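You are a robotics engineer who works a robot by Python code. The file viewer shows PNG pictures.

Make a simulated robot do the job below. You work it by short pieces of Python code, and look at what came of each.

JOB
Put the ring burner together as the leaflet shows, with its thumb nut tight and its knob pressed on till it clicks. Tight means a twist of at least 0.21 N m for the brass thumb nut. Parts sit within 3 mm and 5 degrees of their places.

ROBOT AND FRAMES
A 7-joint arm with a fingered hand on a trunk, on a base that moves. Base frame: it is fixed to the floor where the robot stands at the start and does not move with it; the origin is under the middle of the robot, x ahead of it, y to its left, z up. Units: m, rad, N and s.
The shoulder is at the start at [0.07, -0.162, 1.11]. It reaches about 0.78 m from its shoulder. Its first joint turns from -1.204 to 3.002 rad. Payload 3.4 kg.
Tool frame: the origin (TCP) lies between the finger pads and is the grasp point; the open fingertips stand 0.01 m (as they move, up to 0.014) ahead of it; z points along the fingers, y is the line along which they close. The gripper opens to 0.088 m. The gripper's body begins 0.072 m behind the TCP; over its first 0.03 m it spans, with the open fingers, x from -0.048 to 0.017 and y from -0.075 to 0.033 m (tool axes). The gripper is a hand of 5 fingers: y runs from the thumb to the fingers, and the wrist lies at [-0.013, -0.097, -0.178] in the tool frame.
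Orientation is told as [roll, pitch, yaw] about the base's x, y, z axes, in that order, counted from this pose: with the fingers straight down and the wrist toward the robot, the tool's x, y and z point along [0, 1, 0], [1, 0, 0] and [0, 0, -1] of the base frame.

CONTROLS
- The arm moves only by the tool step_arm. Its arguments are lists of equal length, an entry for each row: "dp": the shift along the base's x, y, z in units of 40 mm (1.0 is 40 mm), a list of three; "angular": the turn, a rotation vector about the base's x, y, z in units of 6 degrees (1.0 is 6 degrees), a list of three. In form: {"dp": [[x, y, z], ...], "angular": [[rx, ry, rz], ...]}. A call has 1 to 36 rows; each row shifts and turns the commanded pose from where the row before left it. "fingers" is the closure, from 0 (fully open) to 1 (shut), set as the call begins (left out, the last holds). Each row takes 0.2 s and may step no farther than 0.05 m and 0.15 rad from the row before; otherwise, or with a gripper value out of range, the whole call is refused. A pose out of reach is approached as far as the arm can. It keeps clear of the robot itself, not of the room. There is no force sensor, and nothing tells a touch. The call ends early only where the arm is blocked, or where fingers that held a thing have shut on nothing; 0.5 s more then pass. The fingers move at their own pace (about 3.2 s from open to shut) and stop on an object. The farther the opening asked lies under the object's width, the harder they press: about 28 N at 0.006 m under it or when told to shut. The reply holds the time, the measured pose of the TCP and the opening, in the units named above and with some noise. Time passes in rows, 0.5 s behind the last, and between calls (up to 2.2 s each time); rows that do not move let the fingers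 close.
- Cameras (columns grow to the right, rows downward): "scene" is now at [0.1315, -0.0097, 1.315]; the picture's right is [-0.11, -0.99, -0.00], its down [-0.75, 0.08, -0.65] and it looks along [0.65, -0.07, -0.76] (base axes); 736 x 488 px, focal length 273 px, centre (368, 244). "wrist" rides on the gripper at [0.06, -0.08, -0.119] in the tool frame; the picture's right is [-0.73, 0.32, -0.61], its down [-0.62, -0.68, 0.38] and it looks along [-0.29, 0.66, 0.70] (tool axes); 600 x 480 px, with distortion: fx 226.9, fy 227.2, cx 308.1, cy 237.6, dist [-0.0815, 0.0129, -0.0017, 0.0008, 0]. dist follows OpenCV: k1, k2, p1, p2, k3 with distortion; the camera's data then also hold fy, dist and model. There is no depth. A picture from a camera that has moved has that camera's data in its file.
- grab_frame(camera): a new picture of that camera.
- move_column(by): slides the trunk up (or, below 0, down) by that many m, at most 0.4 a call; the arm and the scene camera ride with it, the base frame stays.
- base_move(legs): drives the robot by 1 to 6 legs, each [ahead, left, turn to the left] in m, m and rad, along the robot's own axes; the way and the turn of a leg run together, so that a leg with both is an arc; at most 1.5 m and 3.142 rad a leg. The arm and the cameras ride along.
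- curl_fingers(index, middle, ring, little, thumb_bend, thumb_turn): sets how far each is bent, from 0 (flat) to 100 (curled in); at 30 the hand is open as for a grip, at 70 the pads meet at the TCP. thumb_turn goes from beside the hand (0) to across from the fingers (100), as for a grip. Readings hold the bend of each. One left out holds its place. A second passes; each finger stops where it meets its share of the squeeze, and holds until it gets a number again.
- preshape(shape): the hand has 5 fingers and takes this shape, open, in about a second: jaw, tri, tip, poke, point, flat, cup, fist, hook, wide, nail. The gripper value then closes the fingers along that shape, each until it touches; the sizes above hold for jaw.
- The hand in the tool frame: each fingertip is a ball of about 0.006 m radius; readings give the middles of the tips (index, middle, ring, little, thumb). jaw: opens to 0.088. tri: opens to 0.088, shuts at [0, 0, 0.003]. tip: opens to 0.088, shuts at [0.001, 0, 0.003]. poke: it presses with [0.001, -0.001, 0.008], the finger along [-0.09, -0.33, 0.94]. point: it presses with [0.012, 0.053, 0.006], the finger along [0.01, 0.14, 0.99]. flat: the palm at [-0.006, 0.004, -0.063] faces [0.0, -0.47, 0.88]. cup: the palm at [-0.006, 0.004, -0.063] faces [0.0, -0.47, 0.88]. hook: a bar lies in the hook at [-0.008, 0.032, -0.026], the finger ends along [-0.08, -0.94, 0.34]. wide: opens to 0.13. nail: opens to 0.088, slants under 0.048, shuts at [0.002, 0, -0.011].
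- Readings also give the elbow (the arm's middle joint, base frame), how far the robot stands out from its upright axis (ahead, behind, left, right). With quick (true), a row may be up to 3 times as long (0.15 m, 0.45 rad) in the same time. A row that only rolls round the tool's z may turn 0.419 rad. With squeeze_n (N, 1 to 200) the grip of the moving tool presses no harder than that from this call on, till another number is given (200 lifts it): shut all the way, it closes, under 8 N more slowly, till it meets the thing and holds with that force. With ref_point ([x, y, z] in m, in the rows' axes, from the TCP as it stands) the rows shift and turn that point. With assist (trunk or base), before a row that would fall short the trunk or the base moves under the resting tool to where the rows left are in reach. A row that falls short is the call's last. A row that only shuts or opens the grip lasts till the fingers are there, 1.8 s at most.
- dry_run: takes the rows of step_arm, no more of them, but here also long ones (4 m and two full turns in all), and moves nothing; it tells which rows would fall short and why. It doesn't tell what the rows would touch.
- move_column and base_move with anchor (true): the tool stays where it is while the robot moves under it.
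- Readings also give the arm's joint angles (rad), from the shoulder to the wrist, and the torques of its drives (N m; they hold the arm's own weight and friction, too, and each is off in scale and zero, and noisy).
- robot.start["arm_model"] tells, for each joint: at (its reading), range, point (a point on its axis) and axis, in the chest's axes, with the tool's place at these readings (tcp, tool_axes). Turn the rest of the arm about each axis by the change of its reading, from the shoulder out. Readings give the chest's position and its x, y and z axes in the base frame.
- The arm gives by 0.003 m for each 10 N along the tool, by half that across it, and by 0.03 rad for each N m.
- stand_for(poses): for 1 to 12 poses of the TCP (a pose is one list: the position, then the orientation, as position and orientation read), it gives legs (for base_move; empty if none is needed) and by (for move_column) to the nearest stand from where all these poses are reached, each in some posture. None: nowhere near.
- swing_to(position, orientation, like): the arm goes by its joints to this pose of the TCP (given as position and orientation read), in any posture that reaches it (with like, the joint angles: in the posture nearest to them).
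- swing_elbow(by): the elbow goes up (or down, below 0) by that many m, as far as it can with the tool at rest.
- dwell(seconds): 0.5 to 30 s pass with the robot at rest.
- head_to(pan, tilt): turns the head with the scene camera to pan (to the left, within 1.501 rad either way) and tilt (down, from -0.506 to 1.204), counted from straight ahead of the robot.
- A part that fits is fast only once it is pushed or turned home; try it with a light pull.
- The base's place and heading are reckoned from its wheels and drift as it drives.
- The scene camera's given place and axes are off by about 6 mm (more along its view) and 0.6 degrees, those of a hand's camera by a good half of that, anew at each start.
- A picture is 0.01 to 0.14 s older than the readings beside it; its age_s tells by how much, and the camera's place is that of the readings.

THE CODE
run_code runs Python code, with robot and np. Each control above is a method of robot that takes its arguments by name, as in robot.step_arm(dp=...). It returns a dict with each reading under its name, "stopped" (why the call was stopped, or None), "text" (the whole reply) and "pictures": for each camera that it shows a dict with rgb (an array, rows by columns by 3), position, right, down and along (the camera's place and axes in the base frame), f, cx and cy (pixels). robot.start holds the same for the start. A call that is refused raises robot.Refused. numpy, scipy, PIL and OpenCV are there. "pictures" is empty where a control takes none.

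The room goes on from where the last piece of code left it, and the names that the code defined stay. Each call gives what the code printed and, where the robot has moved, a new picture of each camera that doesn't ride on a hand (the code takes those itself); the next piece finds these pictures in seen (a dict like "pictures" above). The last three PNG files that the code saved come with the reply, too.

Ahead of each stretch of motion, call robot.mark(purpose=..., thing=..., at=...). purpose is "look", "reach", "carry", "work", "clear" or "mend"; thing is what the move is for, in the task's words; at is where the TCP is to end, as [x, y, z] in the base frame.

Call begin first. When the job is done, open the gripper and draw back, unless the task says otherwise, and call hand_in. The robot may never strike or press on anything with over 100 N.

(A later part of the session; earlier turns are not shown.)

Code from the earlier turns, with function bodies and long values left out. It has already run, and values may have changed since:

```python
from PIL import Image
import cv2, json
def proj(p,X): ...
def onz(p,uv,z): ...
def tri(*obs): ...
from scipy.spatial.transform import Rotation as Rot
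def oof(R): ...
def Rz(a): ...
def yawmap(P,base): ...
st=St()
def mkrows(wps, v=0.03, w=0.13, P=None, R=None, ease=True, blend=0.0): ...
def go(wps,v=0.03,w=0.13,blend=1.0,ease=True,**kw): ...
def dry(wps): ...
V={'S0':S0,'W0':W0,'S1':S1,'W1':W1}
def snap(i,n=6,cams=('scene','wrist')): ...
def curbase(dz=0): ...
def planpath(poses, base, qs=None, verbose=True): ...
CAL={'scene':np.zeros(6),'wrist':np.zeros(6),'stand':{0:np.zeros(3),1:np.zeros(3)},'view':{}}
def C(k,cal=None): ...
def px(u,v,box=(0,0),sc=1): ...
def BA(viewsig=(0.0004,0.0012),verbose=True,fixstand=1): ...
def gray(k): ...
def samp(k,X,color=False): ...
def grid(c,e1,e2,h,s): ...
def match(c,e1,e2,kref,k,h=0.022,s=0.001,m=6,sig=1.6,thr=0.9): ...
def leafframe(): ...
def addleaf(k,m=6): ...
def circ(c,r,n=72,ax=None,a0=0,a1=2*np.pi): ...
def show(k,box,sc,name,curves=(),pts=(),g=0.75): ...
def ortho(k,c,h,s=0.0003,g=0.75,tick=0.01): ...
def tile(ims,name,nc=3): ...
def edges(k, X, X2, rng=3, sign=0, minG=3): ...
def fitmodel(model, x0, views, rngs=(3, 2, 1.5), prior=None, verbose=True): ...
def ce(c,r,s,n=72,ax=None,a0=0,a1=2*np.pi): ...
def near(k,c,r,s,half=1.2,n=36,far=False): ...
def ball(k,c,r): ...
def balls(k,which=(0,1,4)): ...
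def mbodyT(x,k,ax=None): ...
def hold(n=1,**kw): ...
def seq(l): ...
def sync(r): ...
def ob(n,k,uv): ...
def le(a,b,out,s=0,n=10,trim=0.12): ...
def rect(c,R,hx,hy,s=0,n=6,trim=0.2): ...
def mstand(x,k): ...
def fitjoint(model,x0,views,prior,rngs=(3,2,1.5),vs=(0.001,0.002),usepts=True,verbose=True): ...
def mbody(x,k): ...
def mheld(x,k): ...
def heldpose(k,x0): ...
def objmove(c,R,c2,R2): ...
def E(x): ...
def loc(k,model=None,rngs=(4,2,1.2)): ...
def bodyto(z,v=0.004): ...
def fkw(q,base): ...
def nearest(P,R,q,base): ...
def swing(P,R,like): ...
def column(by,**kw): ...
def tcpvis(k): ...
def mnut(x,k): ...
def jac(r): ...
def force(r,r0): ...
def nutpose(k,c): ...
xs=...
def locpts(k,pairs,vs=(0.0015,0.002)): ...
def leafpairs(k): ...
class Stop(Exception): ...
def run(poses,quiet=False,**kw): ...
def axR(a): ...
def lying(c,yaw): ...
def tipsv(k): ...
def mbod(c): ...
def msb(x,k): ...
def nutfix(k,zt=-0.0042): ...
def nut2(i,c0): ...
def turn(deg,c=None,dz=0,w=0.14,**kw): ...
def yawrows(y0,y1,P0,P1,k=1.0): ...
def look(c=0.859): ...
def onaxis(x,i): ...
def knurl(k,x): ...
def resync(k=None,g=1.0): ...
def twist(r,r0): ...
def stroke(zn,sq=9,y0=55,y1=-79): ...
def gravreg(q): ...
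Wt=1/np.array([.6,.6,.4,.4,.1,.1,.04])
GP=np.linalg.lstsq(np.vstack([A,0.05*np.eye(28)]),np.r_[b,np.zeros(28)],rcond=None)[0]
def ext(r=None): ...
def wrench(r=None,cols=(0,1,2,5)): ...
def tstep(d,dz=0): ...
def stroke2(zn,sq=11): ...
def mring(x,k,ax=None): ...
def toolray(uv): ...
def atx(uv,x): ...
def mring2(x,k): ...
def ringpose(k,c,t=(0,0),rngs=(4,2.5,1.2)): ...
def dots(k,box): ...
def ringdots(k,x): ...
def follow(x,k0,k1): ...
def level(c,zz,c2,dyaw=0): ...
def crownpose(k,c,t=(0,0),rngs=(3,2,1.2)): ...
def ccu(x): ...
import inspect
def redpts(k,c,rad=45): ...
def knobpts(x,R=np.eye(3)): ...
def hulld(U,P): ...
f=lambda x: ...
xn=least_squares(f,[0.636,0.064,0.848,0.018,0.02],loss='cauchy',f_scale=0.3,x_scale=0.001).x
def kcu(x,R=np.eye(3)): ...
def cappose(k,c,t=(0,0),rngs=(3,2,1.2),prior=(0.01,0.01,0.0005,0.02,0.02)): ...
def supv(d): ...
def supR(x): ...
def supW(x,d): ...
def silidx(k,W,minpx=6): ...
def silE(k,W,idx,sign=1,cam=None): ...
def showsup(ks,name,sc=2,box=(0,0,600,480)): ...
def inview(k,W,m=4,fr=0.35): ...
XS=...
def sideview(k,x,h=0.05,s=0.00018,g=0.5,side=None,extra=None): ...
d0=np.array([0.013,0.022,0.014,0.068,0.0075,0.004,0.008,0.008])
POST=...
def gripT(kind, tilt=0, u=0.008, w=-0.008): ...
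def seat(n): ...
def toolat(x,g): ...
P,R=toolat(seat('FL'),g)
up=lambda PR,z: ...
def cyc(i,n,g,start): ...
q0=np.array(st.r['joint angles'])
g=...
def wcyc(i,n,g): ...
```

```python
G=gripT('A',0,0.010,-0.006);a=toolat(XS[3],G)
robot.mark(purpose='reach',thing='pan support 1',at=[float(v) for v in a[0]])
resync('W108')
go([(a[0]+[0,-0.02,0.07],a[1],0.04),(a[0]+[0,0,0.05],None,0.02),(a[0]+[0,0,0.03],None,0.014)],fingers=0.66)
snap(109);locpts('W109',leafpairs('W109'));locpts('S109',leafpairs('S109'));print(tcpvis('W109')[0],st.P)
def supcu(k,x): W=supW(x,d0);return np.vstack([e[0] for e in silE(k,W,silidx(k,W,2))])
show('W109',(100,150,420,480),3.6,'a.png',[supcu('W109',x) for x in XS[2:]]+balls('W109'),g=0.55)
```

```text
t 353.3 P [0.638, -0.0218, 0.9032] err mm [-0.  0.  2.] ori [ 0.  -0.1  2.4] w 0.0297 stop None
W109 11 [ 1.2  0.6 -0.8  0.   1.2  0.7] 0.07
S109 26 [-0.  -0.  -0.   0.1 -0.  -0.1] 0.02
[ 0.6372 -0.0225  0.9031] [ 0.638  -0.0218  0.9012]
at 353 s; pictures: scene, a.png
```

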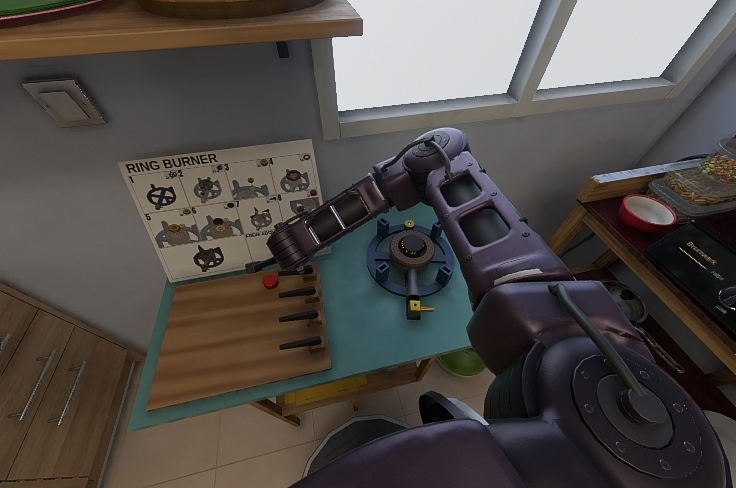

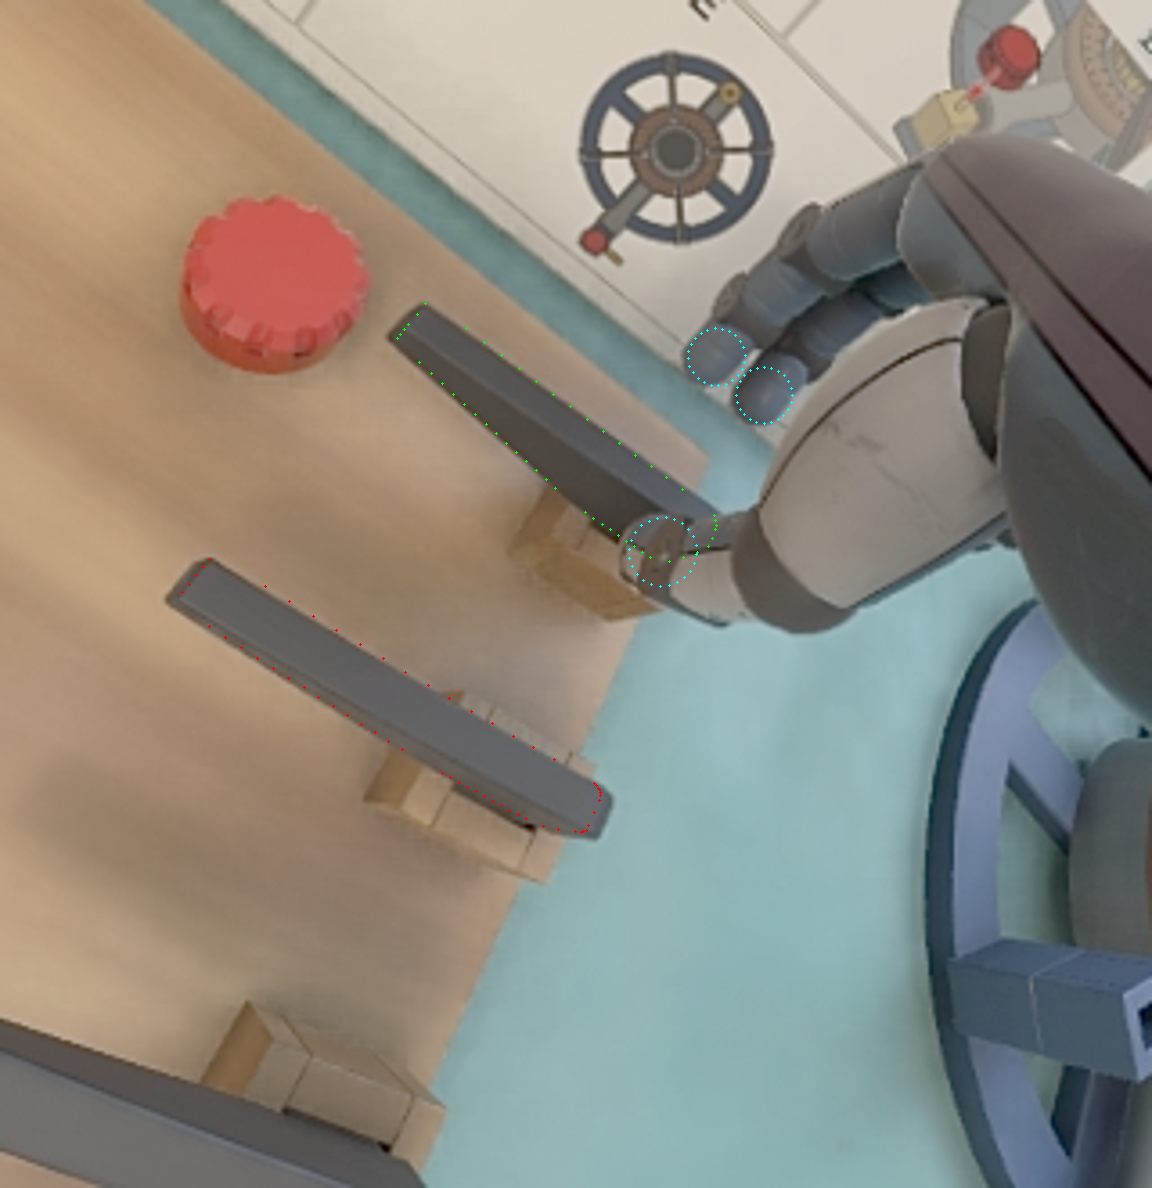

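```python
import time;t0=time.time()
d0=np.array([0.014,0.0225,0.014,0.070,0.008,0.004,0.008,0.008]);XS[:,2]=0.878;XS[:,5]=0.02
ks=['W109','S109','W108','W24','W30','W21','W85','W82']
IDX={k:[(i,silidx(k,supW(XS[i],d0))) for i in range(4) if inview(k,supW(XS[i],d0)) and not(k in('W85','W96') and i==3)] for k in ks};CP={k:C(k)['position'] for k in ks}
def unp(x): return x[:24].reshape(4,6),np.r_[0.014,x[24:30],x[29]]
def m(x,k):
    X,d=unp(x);return sum([silE(k,supW(X[i],d),idx,1,CP[k]) for i,idx in IDX[k]],[])
sav={k:CAL['view'].get(k,np.zeros(6)).copy() for k in ks}
x=fitjoint(m,np.r_[XS.ravel(),d0[1:7]],ks,np.array([.003,.003,.001,.02,.02,.03]*4+[.001,.001,.003,.002,.002,.002]),rngs=(2.5,1.3));XS,d0=unp(x);XS=XS.copy()
print(XS[:,:3],np.degrees(XS[:,3:]),d0,time.time()-t0)
print(tcpvis('W109')[0])
tile([sideview('W21',XS[1]),sideview('W109',XS[3]),sideview('W24',XS[3]),sideview('W85',XS[1])],'b.png',2)
show('W109',(100,150,420,480),3.6,'a.png',[supcu('W109',x) for x in XS[1:]]+balls('W109'),g=0.55)
```

```text
W109 102 0.09 [ 1.2  0.7 -0.5  1.   1.2  0.7]
S109 84 0.15 [-0.4 -0.2  0.5 -0.2 -0.2  0. ]
W108 93 0.12 [ 0.3  1.3 -0.2 -0.8  0.2 -0.4]
W24 79 0.11 [ 1.5  1.1 -0.2  1.5 -0.6 -1.1]
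W30 107 0.14 [ 0.8 -1.   0.2 -0.6  0.5  1.5]
W21 110 0.13 [ 0.5  0.3 -0.3  0.   1.2 -0.3]
W85 86 0.12 [-0.1  1.   0.1 -0.1  3.   2.3]
W82 88 0.12 [-0.4 -1.  -0.3  1.1  0.5  0.4]
[[ 0.4582 -0.0373  0.8781]
 [ 0.5176 -0.0356  0.8801]
 [ 0.5776 -0.0333  0.8802]
 [ 0.6378 -0.0312  0.8802]] [[92.3321 -0.3895  1.5592]
 [91.9313  0.054   3.125 ]
 [91.9506  0.0077  3.5548]
 [91.8614  0.1868  3.789 ]] [0.014  0.0234 0.0146 0.0694 0.0089 0.0046 0.0079 0.0079] 7.02618932723999
[ 0.6374 -0.0226  0.9029]
at 353 s; pictures: b.png, a.png
```

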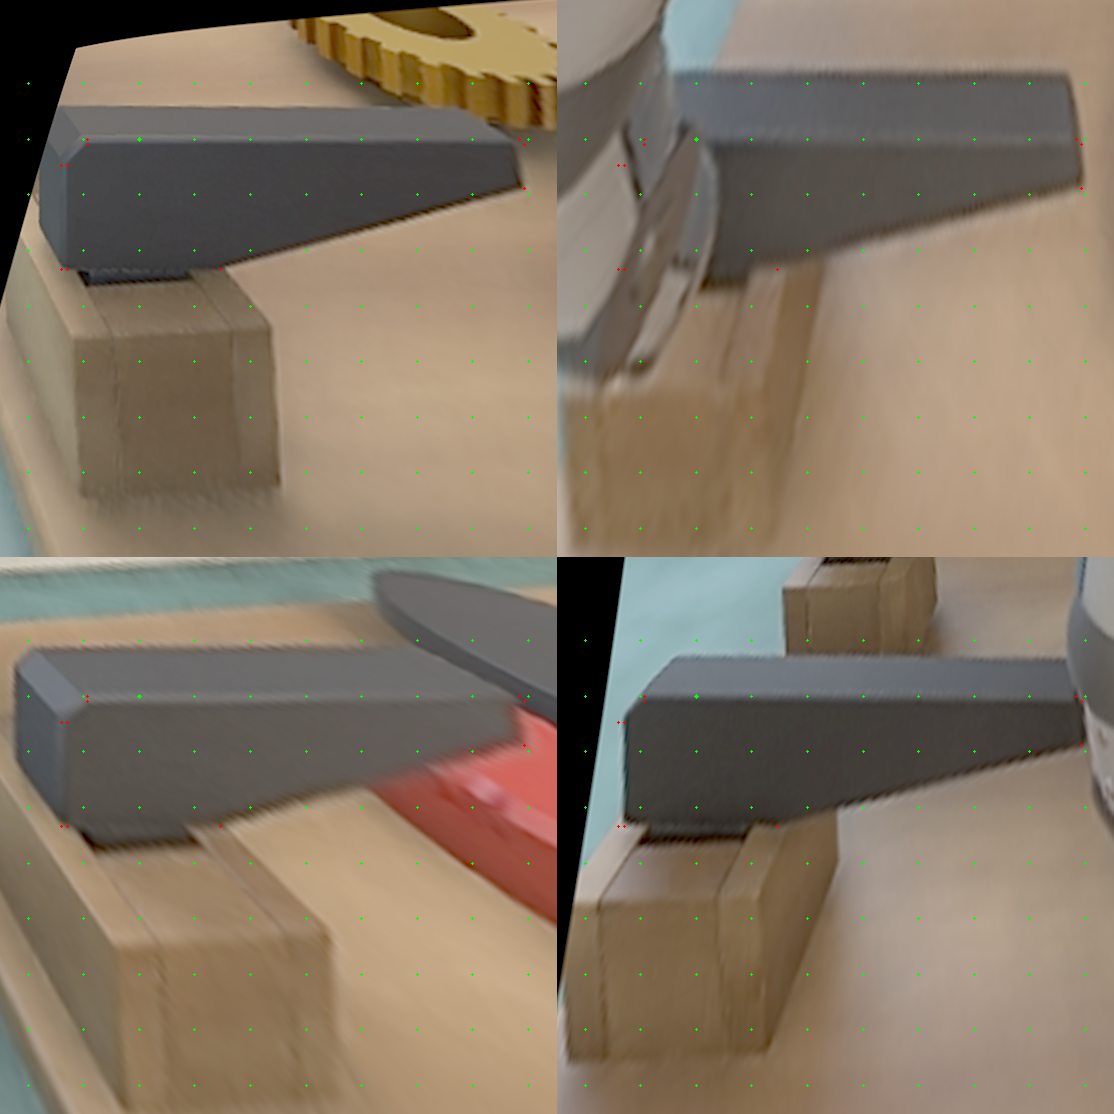

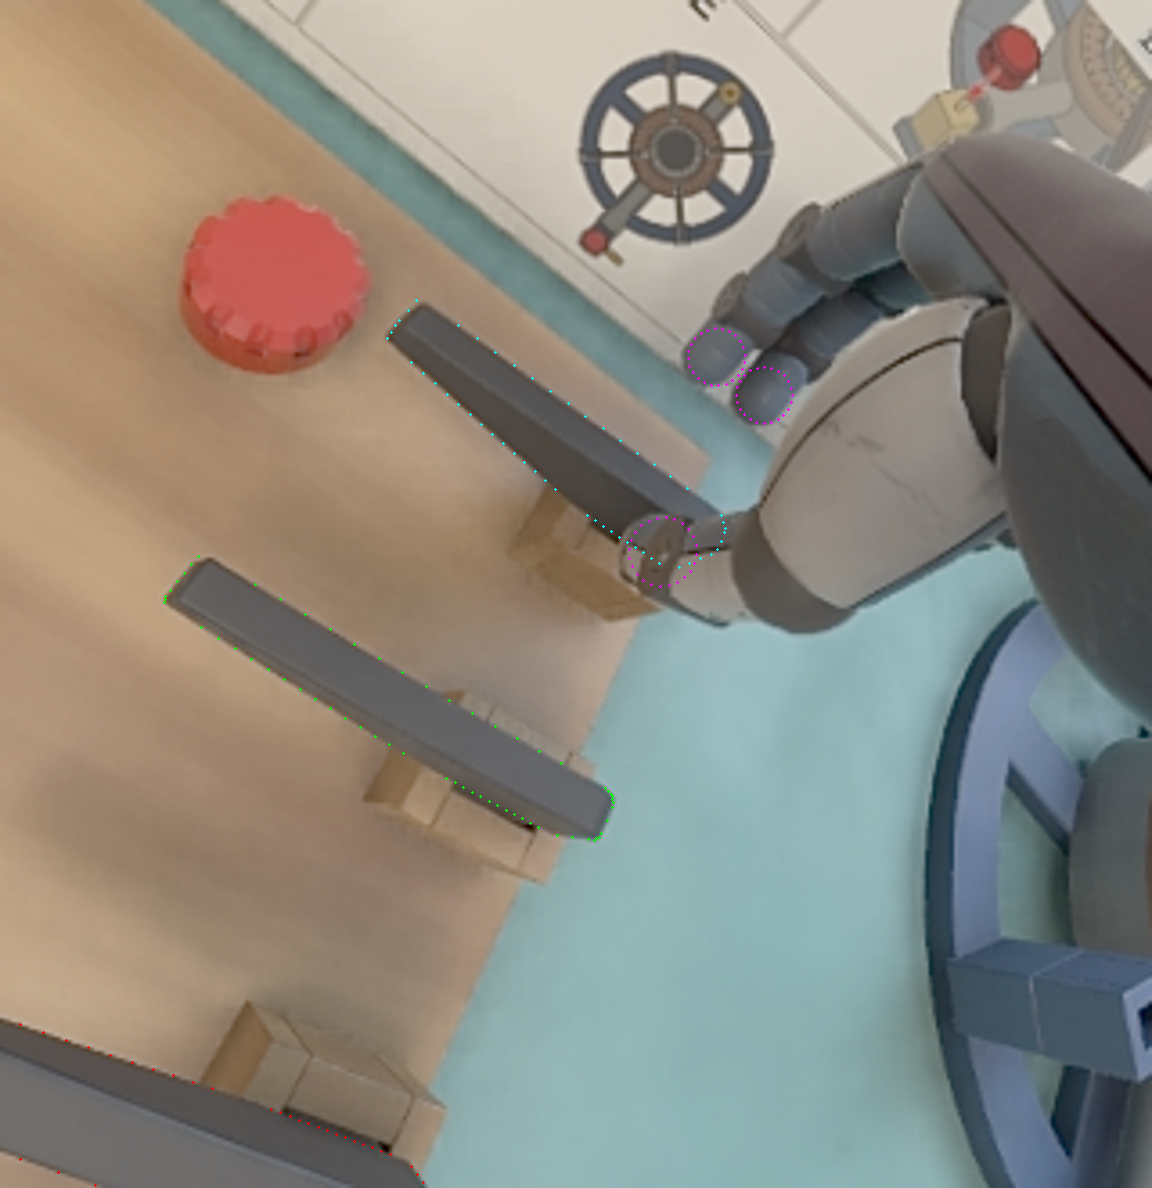

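```python
G=gripT('A',0,0.009,-0.007);a=toolat(XS[3],G)
resync('W109')
go([a],v=0.011)
print(wrench())
hold(3,fingers=1,squeeze_n=12)
print(st.r['fingertips'],wrench())
snap(110);locpts('W110',leafpairs('W110'));print(tcpvis('W110')[0],st.P)
show('W110',(150,170,380,380),5,'a.png',[supcu('W110',x) for x in XS[2:]]+balls('W110'),g=0.55)
```

```text
t 354.5 P [0.6381, -0.0216, 0.8734] err mm [0.6 1.  0.8] ori [-3.8  0.2  1.8] w 0.0297 stop None
[ 4.09 -3.53  9.65  0.11]
t 356.7 P [0.6376, -0.0217, 0.8721] err mm [ 0.1  0.9 -0.5] ori [-3.8  0.2  1.8] w 0.0043 stop None
[[0.0077, 0.0076, 0.003], [-0.0076, 0.007, 0.0028], [-0.0216, -0.0067, -0.0517], [-0.03, -0.007, -0.0562], [0.0007, -0.009, 0.0025]] [ 4.7  -4.29 10.65  0.08]
W110 10 [ 0.1  0.1 -0.1  0.1  0.5  0.3] 0.12
[ 0.6375 -0.022   0.8732] [ 0.6375 -0.0226  0.8726]
at 357 s; pictures: scene, a.png
```

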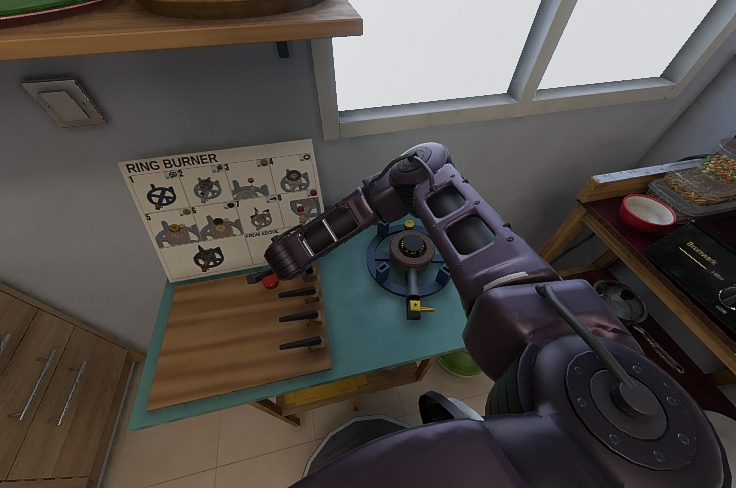

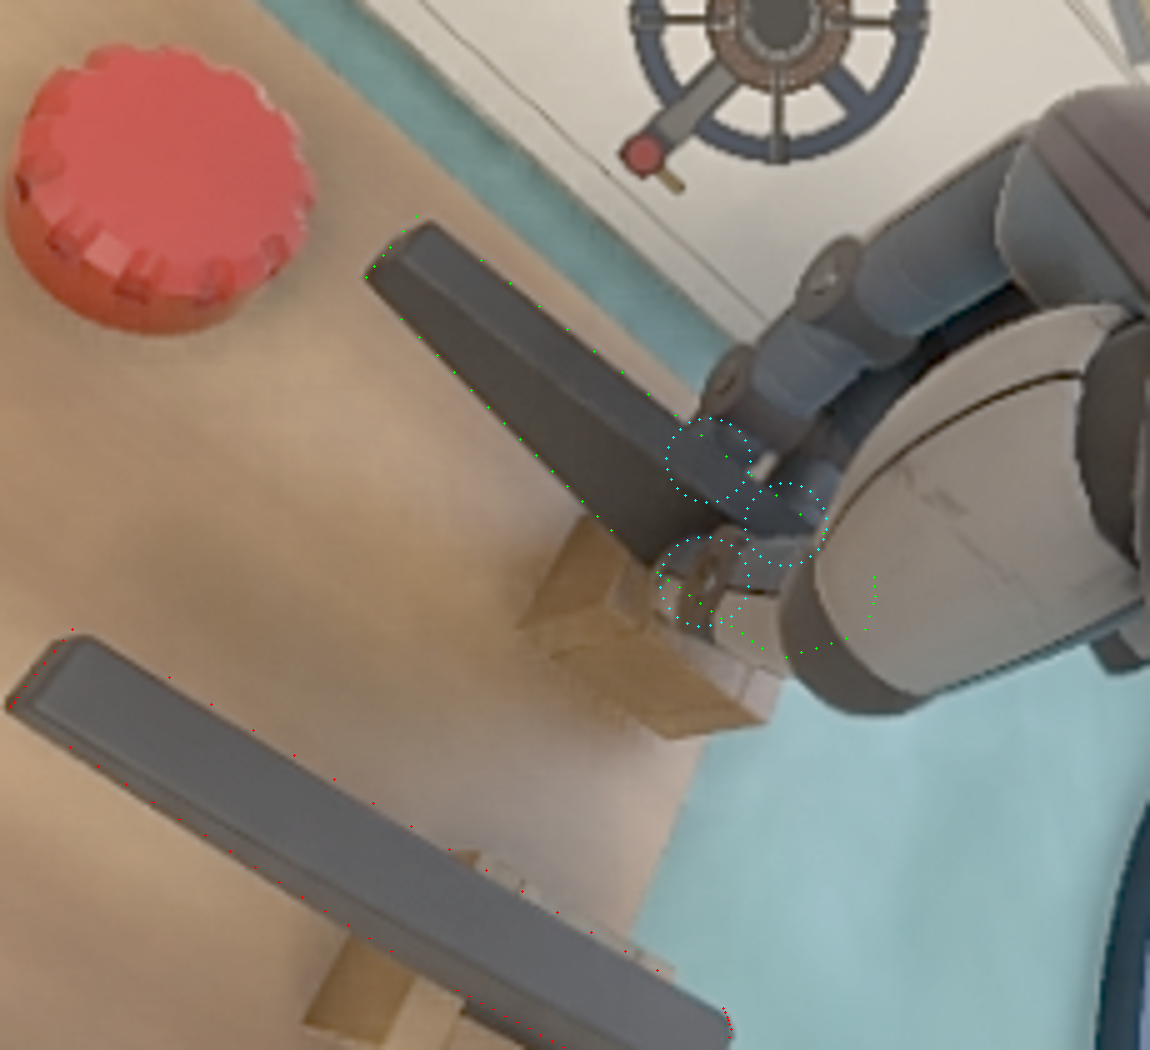

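```python
for k in ('W108','W109','W110'):
    r=V[k]['r'];print(k,wrench(r),np.round(ext(r),2),r['joint angles'],r['joint torques'],r['elbow'],r['chest position'])
```

```text
W108 [3.08 2.79 0.63 0.1 ] [-0.46 -3.75  2.45  3.8   0.47  0.35  0.04] [1.595, 1.44, -1.958, 1.808, 1.634, -0.583, -0.237] [6.47, -1.38, 4.8, -0.33, -0.02, 0.58, 0.01] [0.3893, -0.5141, 1.2211] [0.1216, -0.1158, 1.2291]
W109 [ 3.98 -3.83  9.4   0.08] [ 9.19 -8.31  1.87  1.7  -0.27 -0.35  0.02] [1.518, 0.463, -2.039, 1.82, 0.71, -1.269, 1.936] [12.04, -0.7, 4.18, -0.39, -0.55, -0.06, 0.0] [0.5452, -0.2706, 1.2016] [0.124, -0.1146, 1.2299]
W110 [ 4.7  -4.29 10.65  0.08] [10.19 -8.    1.62  1.55 -0.19 -0.5  -0.  ] [1.456, 0.401, -2.056, 1.726, 0.698, -1.286, 1.92] [12.86, -0.44, 4.2, -0.59, -0.48, -0.24, -0.02] [0.5446, -0.2525, 1.1816] [0.124, -0.1144, 1.2299]
at 357 s; pictures: none, as the robot has not moved
```

```python
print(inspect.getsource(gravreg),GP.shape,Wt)
GPold=GP.copy()
def refitG(extra=()):
    global GP
    rs=[V[k]['r'] for k in V if k[0]=='W' and 'r' in V[k] and 'joint torques' in V[k]['r']]+list(extra)
    A=np.array([gravreg(r['joint angles']) for r in rs]);b=np.array([r['joint torques'] for r in rs]);w=np.ones(len(rs))
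    for _ in range(12):
        W=(w[:,None]*Wt[None]).ravel();AA=A.reshape(-1,A.shape[2])*W[:,None]
        GP=np.linalg.lstsq(np.vstack([AA,1e-2*np.eye(A.shape[2])]),np.r_[b.ravel()*W,np.zeros(A.shape[2])],rcond=None)[0]
        e=np.linalg.norm((A@GP-b)*Wt,axis=1);w=1/np.sqrt(1+(e/np.median(e)/1.3)**4)
    print(len(rs),np.round(np.median(np.abs(A@GP-b),0),3))
refitG()
for i in range(100,111): print(i,wrench(V['W%d'%i]['r']),np.round(ext(V['W%d'%i]['r']),2))
```

```text
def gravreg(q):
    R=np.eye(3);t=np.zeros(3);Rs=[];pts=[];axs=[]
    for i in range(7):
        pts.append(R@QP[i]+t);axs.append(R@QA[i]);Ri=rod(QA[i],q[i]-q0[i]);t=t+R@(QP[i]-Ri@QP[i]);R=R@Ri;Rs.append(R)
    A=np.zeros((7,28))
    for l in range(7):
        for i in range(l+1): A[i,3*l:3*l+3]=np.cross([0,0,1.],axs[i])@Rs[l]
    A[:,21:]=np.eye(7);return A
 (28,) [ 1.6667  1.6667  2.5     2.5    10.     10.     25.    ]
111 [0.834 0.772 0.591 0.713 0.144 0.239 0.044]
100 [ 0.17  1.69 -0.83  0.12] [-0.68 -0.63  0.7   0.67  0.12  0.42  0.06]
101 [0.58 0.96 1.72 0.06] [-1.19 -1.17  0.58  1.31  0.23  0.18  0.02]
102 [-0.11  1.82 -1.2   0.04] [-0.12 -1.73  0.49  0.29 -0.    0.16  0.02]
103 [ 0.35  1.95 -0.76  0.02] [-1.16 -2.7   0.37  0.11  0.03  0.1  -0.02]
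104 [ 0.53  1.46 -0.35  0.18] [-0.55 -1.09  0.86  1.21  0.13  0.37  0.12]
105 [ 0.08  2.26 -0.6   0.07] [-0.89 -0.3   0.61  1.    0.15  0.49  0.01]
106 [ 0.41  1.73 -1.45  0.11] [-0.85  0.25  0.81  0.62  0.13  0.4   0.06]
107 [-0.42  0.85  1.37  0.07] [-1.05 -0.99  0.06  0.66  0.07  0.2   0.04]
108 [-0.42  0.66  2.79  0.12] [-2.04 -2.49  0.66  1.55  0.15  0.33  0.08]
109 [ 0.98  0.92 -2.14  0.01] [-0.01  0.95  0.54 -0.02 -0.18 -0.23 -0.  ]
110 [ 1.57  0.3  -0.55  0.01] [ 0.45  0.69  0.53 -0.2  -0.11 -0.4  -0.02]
at 357 s; pictures: none, as the robot has not moved
```

```python
am=robot.start['arm_model'];print(type(am),am.keys() if isinstance(am,dict) else '')
J=am['joints'] if isinstance(am,dict) and 'joints' in am else am
q0=np.array([j['at'] for j in J]) if isinstance(J,list) else np.array(J['at']);print(q0)
GP=GPold.copy()
print(fkw(st.r['joint angles'],curbase())[0],st.r['position'])
for i in range(100,111): print(i,wrench(V['W%d'%i]['r']))
import dis,types
used=set()
def gl(code):
    for ins in dis.get_instructions(code):
        if ins.opname=='LOAD_GLOBAL': used.add(ins.argval)
    for c_ in code.co_consts:
        if isinstance(c_,types.CodeType): gl(c_)
for nm in 'go run hold snap avg C proj tri onz loc locpts leafpairs addleaf tcpvis fitjoint fitmodel edges mstand iks planpath fk fkw jac ext wrench gravreg dry torows brief show tile samp grid circ balls ball tips Y E Rof oof rect ringdots nutpose'.split(): gl(globals()[nm].__code__)
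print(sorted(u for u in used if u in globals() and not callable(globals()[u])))
```

```text
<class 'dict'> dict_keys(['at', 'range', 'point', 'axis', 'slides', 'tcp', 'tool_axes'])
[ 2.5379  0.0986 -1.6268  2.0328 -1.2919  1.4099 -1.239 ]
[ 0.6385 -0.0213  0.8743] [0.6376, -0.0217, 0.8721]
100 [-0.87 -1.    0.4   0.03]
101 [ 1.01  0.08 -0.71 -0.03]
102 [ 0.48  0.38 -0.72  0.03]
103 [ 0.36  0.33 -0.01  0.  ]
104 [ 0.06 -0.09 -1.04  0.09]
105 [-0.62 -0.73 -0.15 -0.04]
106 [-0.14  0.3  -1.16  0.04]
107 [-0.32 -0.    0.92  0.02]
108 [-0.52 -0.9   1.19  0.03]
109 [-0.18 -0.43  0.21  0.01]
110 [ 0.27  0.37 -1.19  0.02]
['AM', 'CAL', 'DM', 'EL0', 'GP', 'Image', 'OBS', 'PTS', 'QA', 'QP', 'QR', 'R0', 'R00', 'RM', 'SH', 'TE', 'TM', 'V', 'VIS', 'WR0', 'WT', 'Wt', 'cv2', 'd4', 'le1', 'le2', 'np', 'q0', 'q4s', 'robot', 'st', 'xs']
at 357 s; pictures: none, as the robot has not moved
```

```python
def seat(n): p,a=POST[n];return np.r_[p+[0,0,0.023],np.radians(a+180),0,0]
b_=toolat(seat('FR'),G)
robot.mark(purpose='carry',thing='pan support 1',at=[float(v) for v in b_[0]])
Rup=toolat(np.r_[XS[3,:4],0,0],G)[1]
go([(st.P+[0,-0.001,0.032],Rup,0.008),(st.P+[0,-0.02,0.09],None,0.022),(b_[0]+[-0.003,0.012,0.065],b_[1],0.035),(b_[0]+[0,0,0.042],None,0.012)])
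snap(111);loc('W111');loc('S111');print(tcpvis('W111')[0],st.P,wrench())
def x_of(p,R):
    yw=np.arctan2(R[1,0],R[0,0]);rv=Rot.from_matrix(Rz(-yw)@R).as_rotvec();return np.r_[p,yw+rv[2],rv[:2]]
def held(k,g):
    P,R=tcpvis(k);Rs=R@g[1].T;return x_of(P-Rs@g[0],Rs)
def tenon(x,Lt=0.024,hu=0.0085,hv=0.004):
    pts=[]
    for su in(-1,1):
        for sv in(-1,1): pts+=[[su*hu,sv*hv,-d0[1]-t] for t in np.linspace(0,Lt,9)]
    return x[:3]+np.array(pts)@supR(x).T
xh=held('W111',G);print(xh[:3],np.degrees(xh[3:]))
show('W111',(150,170,380,380),5,'a.png',[supcu('W111',xh),tenon(xh)],g=0.55)
u=proj(C('S111'),[xh[:3]])[0].astype(int)
show('S111',(u[0]-50,u[1]-30,u[0]+40,u[1]+50),12,'b.png',[supcu('S111',xh),tenon(xh)],g=0.55)
```

```text
t 361.2 P [0.7098, -0.3876, 0.9444] err mm [ 1.7  2.4 -0.1] ori [-0.3  0.2 31.5] w 0.0043 stop None
W111 217 0.18 [ 0.8 -1.5 -0.2  0.   0.1  1.5]
S111 258 0.03 [-0.2  0.1 -0.   0.2 -0.2  0.9]
[ 0.7095 -0.3885  0.9448] [ 0.7081 -0.39    0.9445] [ 0.13 -0.21 -0.7   0.06]
[ 0.7142 -0.3961  0.9519] [121.5709   0.1603   0.2691]
at 361 s; pictures: scene, a.png, b.png
```

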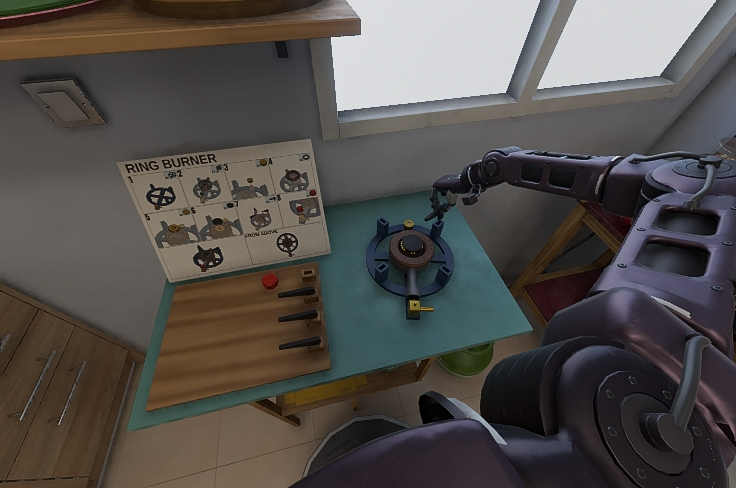

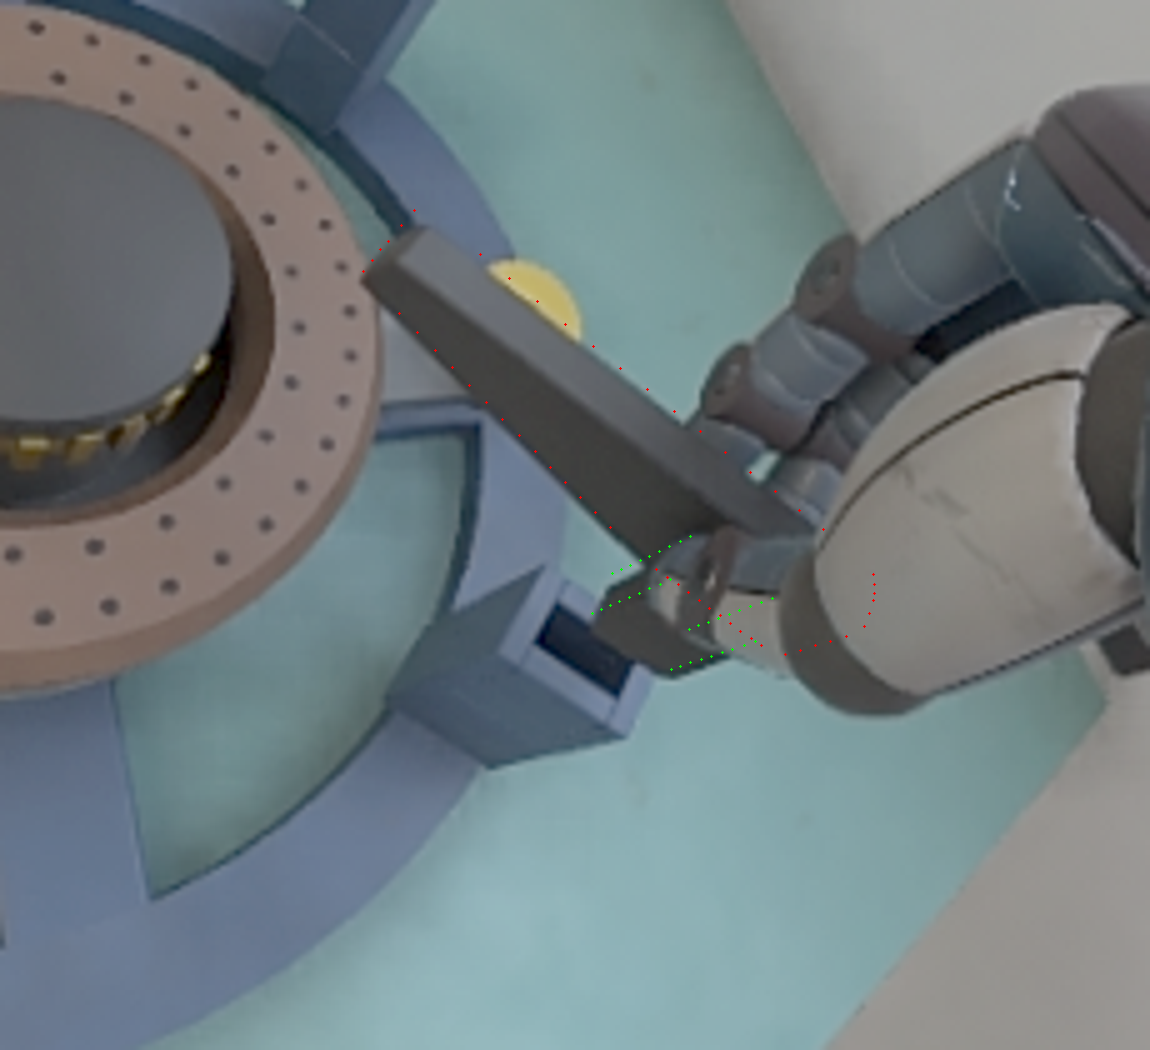

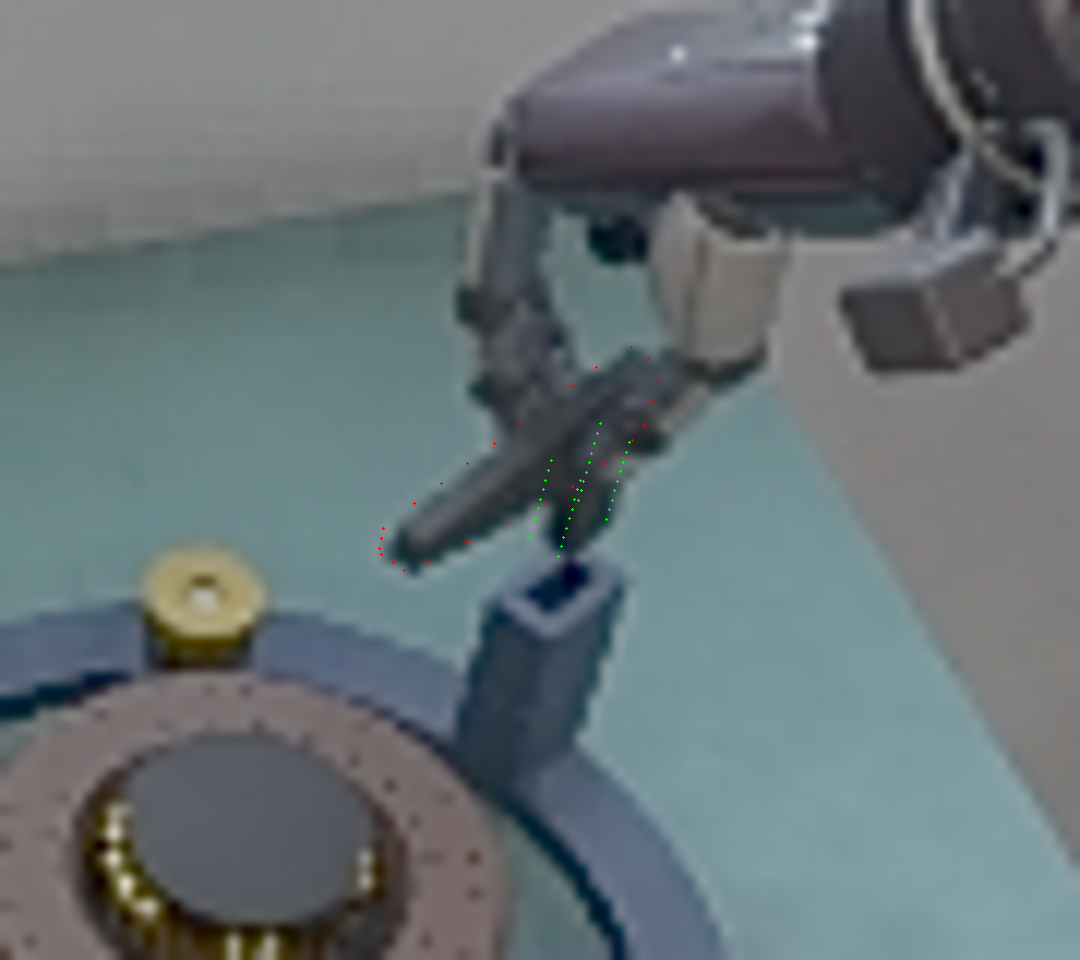

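```python
def supE(k,x,Lt,urange=(0.018,0.066),ten=True,side=None,back=False):
    R=supR(x);Wp=lambda p:x[:3]+R@np.array(p);b,h,b2,L,t,ch,T,_=d0;cam=R.T@(CP[k]-x[:3]);s=side or np.sign(cam[1])
    u0,u1=urange;hb=lambda u:-h+(h-t)*(u-b2)/(L-b2)
    e=[le(Wp([u0,-s*(T/2-0.0004),-0.0003]),Wp([u1,-s*(T/2-0.0004),-0.0003]),R@[0,-s,1],0,16,0),
       le(Wp([max(u0,b2+.002),s*T/2,hb(max(u0,b2+.002))]),Wp([u1,s*T/2,hb(u1)]),R@[0,s,-1],0,16,0)]
    if k[0]=='W':
        e.append(le(Wp([u0,s*(T/2-0.0002),-0.0006]),Wp([u1,s*(T/2-0.0002),-0.0006]),R@[0,0,1],0,12,0))
    if u1>0.06: e.append(le(Wp([L,-T/2,-t]),Wp([L,T/2,-t]),R@[1,0,-1],0,5,0.2))
    return e
for k in('W111','S111'): CP[k]=C(k)['position']
xh1=fitmodel(lambda x,k:supE(k,x,0.024),xh,['W111','S111'],rngs=(3,2,1.2),prior=[.002,.002,.001,.03,.03,.03]);print(xh1[:3],np.degrees(xh1[3:]))
tile([sideview('W111',xh1,0.05,0.00014),sideview('S111',xh1,0.05,0.00014)],'a.png',2)
def slot(n): p,a=POST[n];return np.vstack([e[0] for e in rect(p,Rz(np.radians(a)),xs[10],xs[11],1)+rect(p,Rz(np.radians(a)),xs[12],xs[13],1)])
show('W111',(210,200,330,330),9,'b.png',[supcu('W111',xh1),tenon(xh1),slot('FR')],g=0.55)
show('S111',(u[0]-30,u[1]-20,u[0]+20,u[1]+40),16,'c.png',[supcu('S111',xh1),tenon(xh1),slot('FR')],g=0.55)
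```

```text
{'W111': (46, 0.17), 'S111': (33, 0.2)}
[ 0.7145 -0.3961  0.951 ] [122.6417   1.6807  -0.4577]
at 361 s; pictures: a.png, b.png, c.png
```

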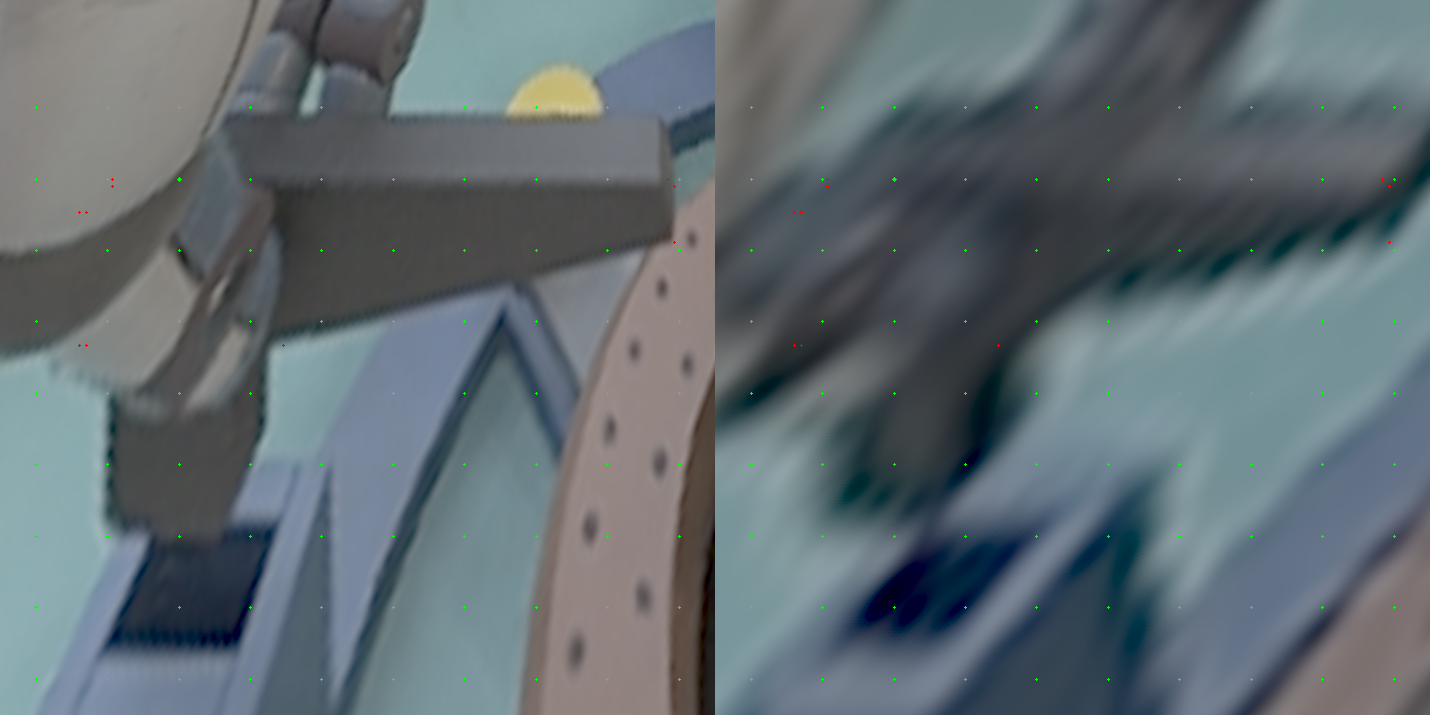

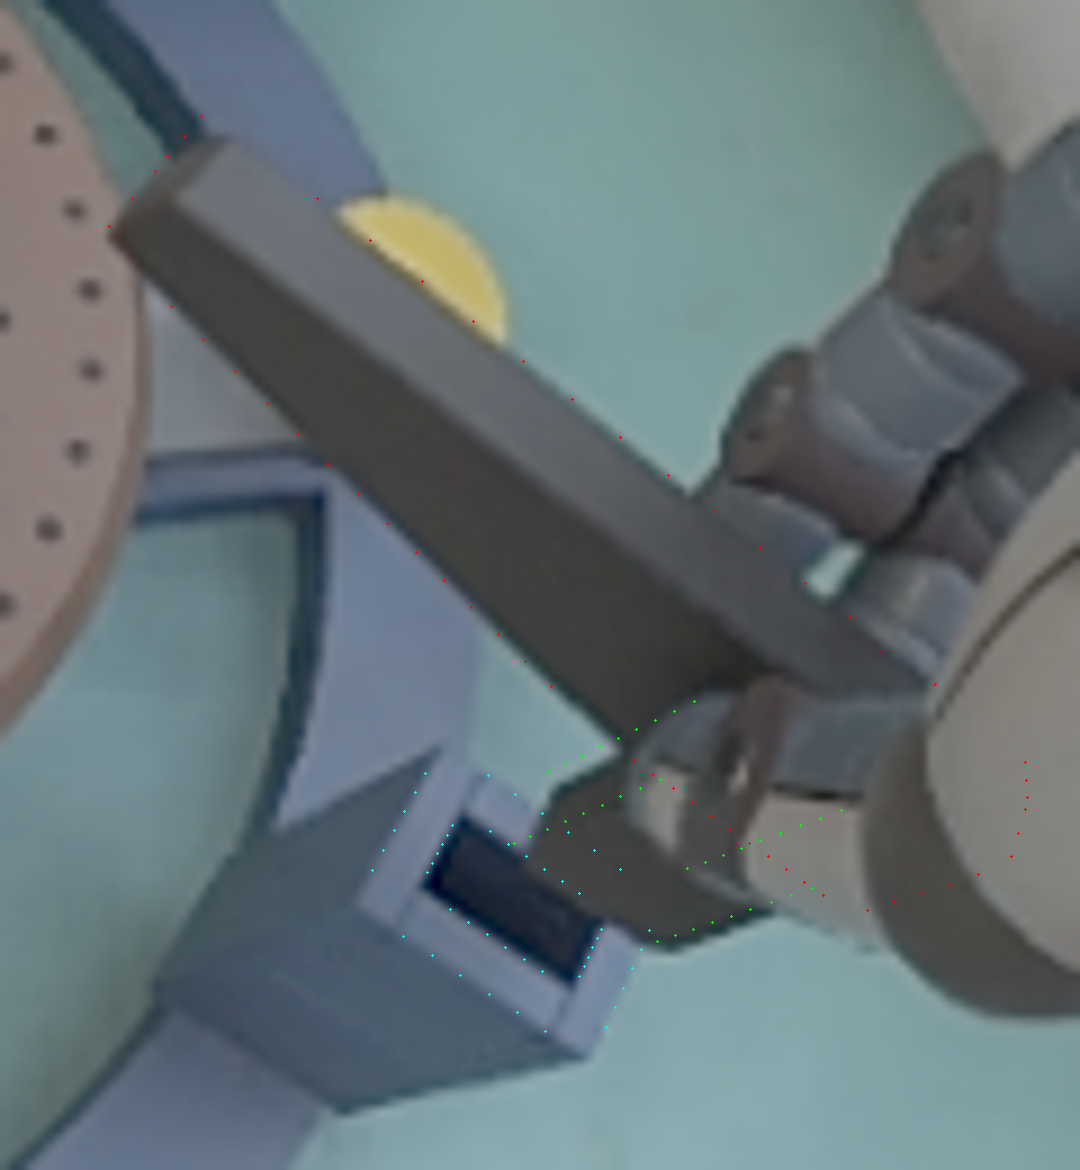

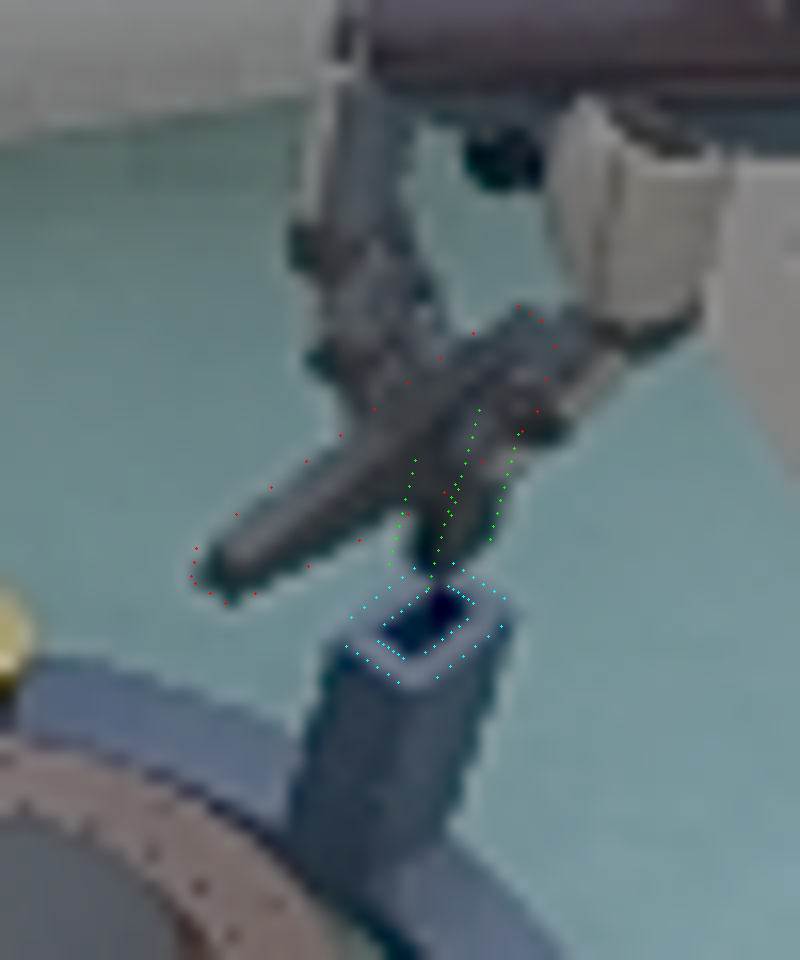

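```python
def face(k,c,ex,h=0.04,s=0.00013,g=0.5):
    im=np.clip(samp(k,grid(np.array(c),ex,np.array([0,0,-1.]),h,s),True),0,255);im=(255*(im/255)**g).astype(np.uint8).copy()
    for i in range(-3,4):
        for j in range(-4,5): cv2.circle(im,(int(round((h+i*.01)/s)),int(round((h+j*.01)/s))),2 if i==j==0 else 1,(0,255,0),-1)
    return im
p,al=POST['NL'];Rr=Rz(np.radians(al));p2,al2=POST['FR'];Rr2=Rz(np.radians(al2))
s1=np.sign((C('W109')['position']-p)@Rr[:,0]);s2=np.sign((C('W111')['position']-p2)@Rr2[:,1]);s3=np.sign((C('W107')['position']-p)@Rr[:,1])
tile([face('W109',p+s1*xs[12]*Rr[:,0]-[0,0,0.03],Rr[:,1]),face('W111',p2+s2*xs[13]*Rr2[:,1]-[0,0,0.03],Rr2[:,0]),face('W107',p+s3*xs[13]*Rr[:,1]-[0,0,0.03],Rr[:,0]),face('W111',p+s3*xs[13]*Rr[:,1]-[0,0,0.03],Rr[:,0])],'a.png',2)
tile([show('W110',(215,205,325,315),6,None,g=0.5),show('W111',(215,205,325,315),6,None,g=0.5)],'b.png',2)
show('W111',(0,0,600,480),2,'c.png')
```

```text
at 361 s; pictures: a.png, b.png, c.png
```

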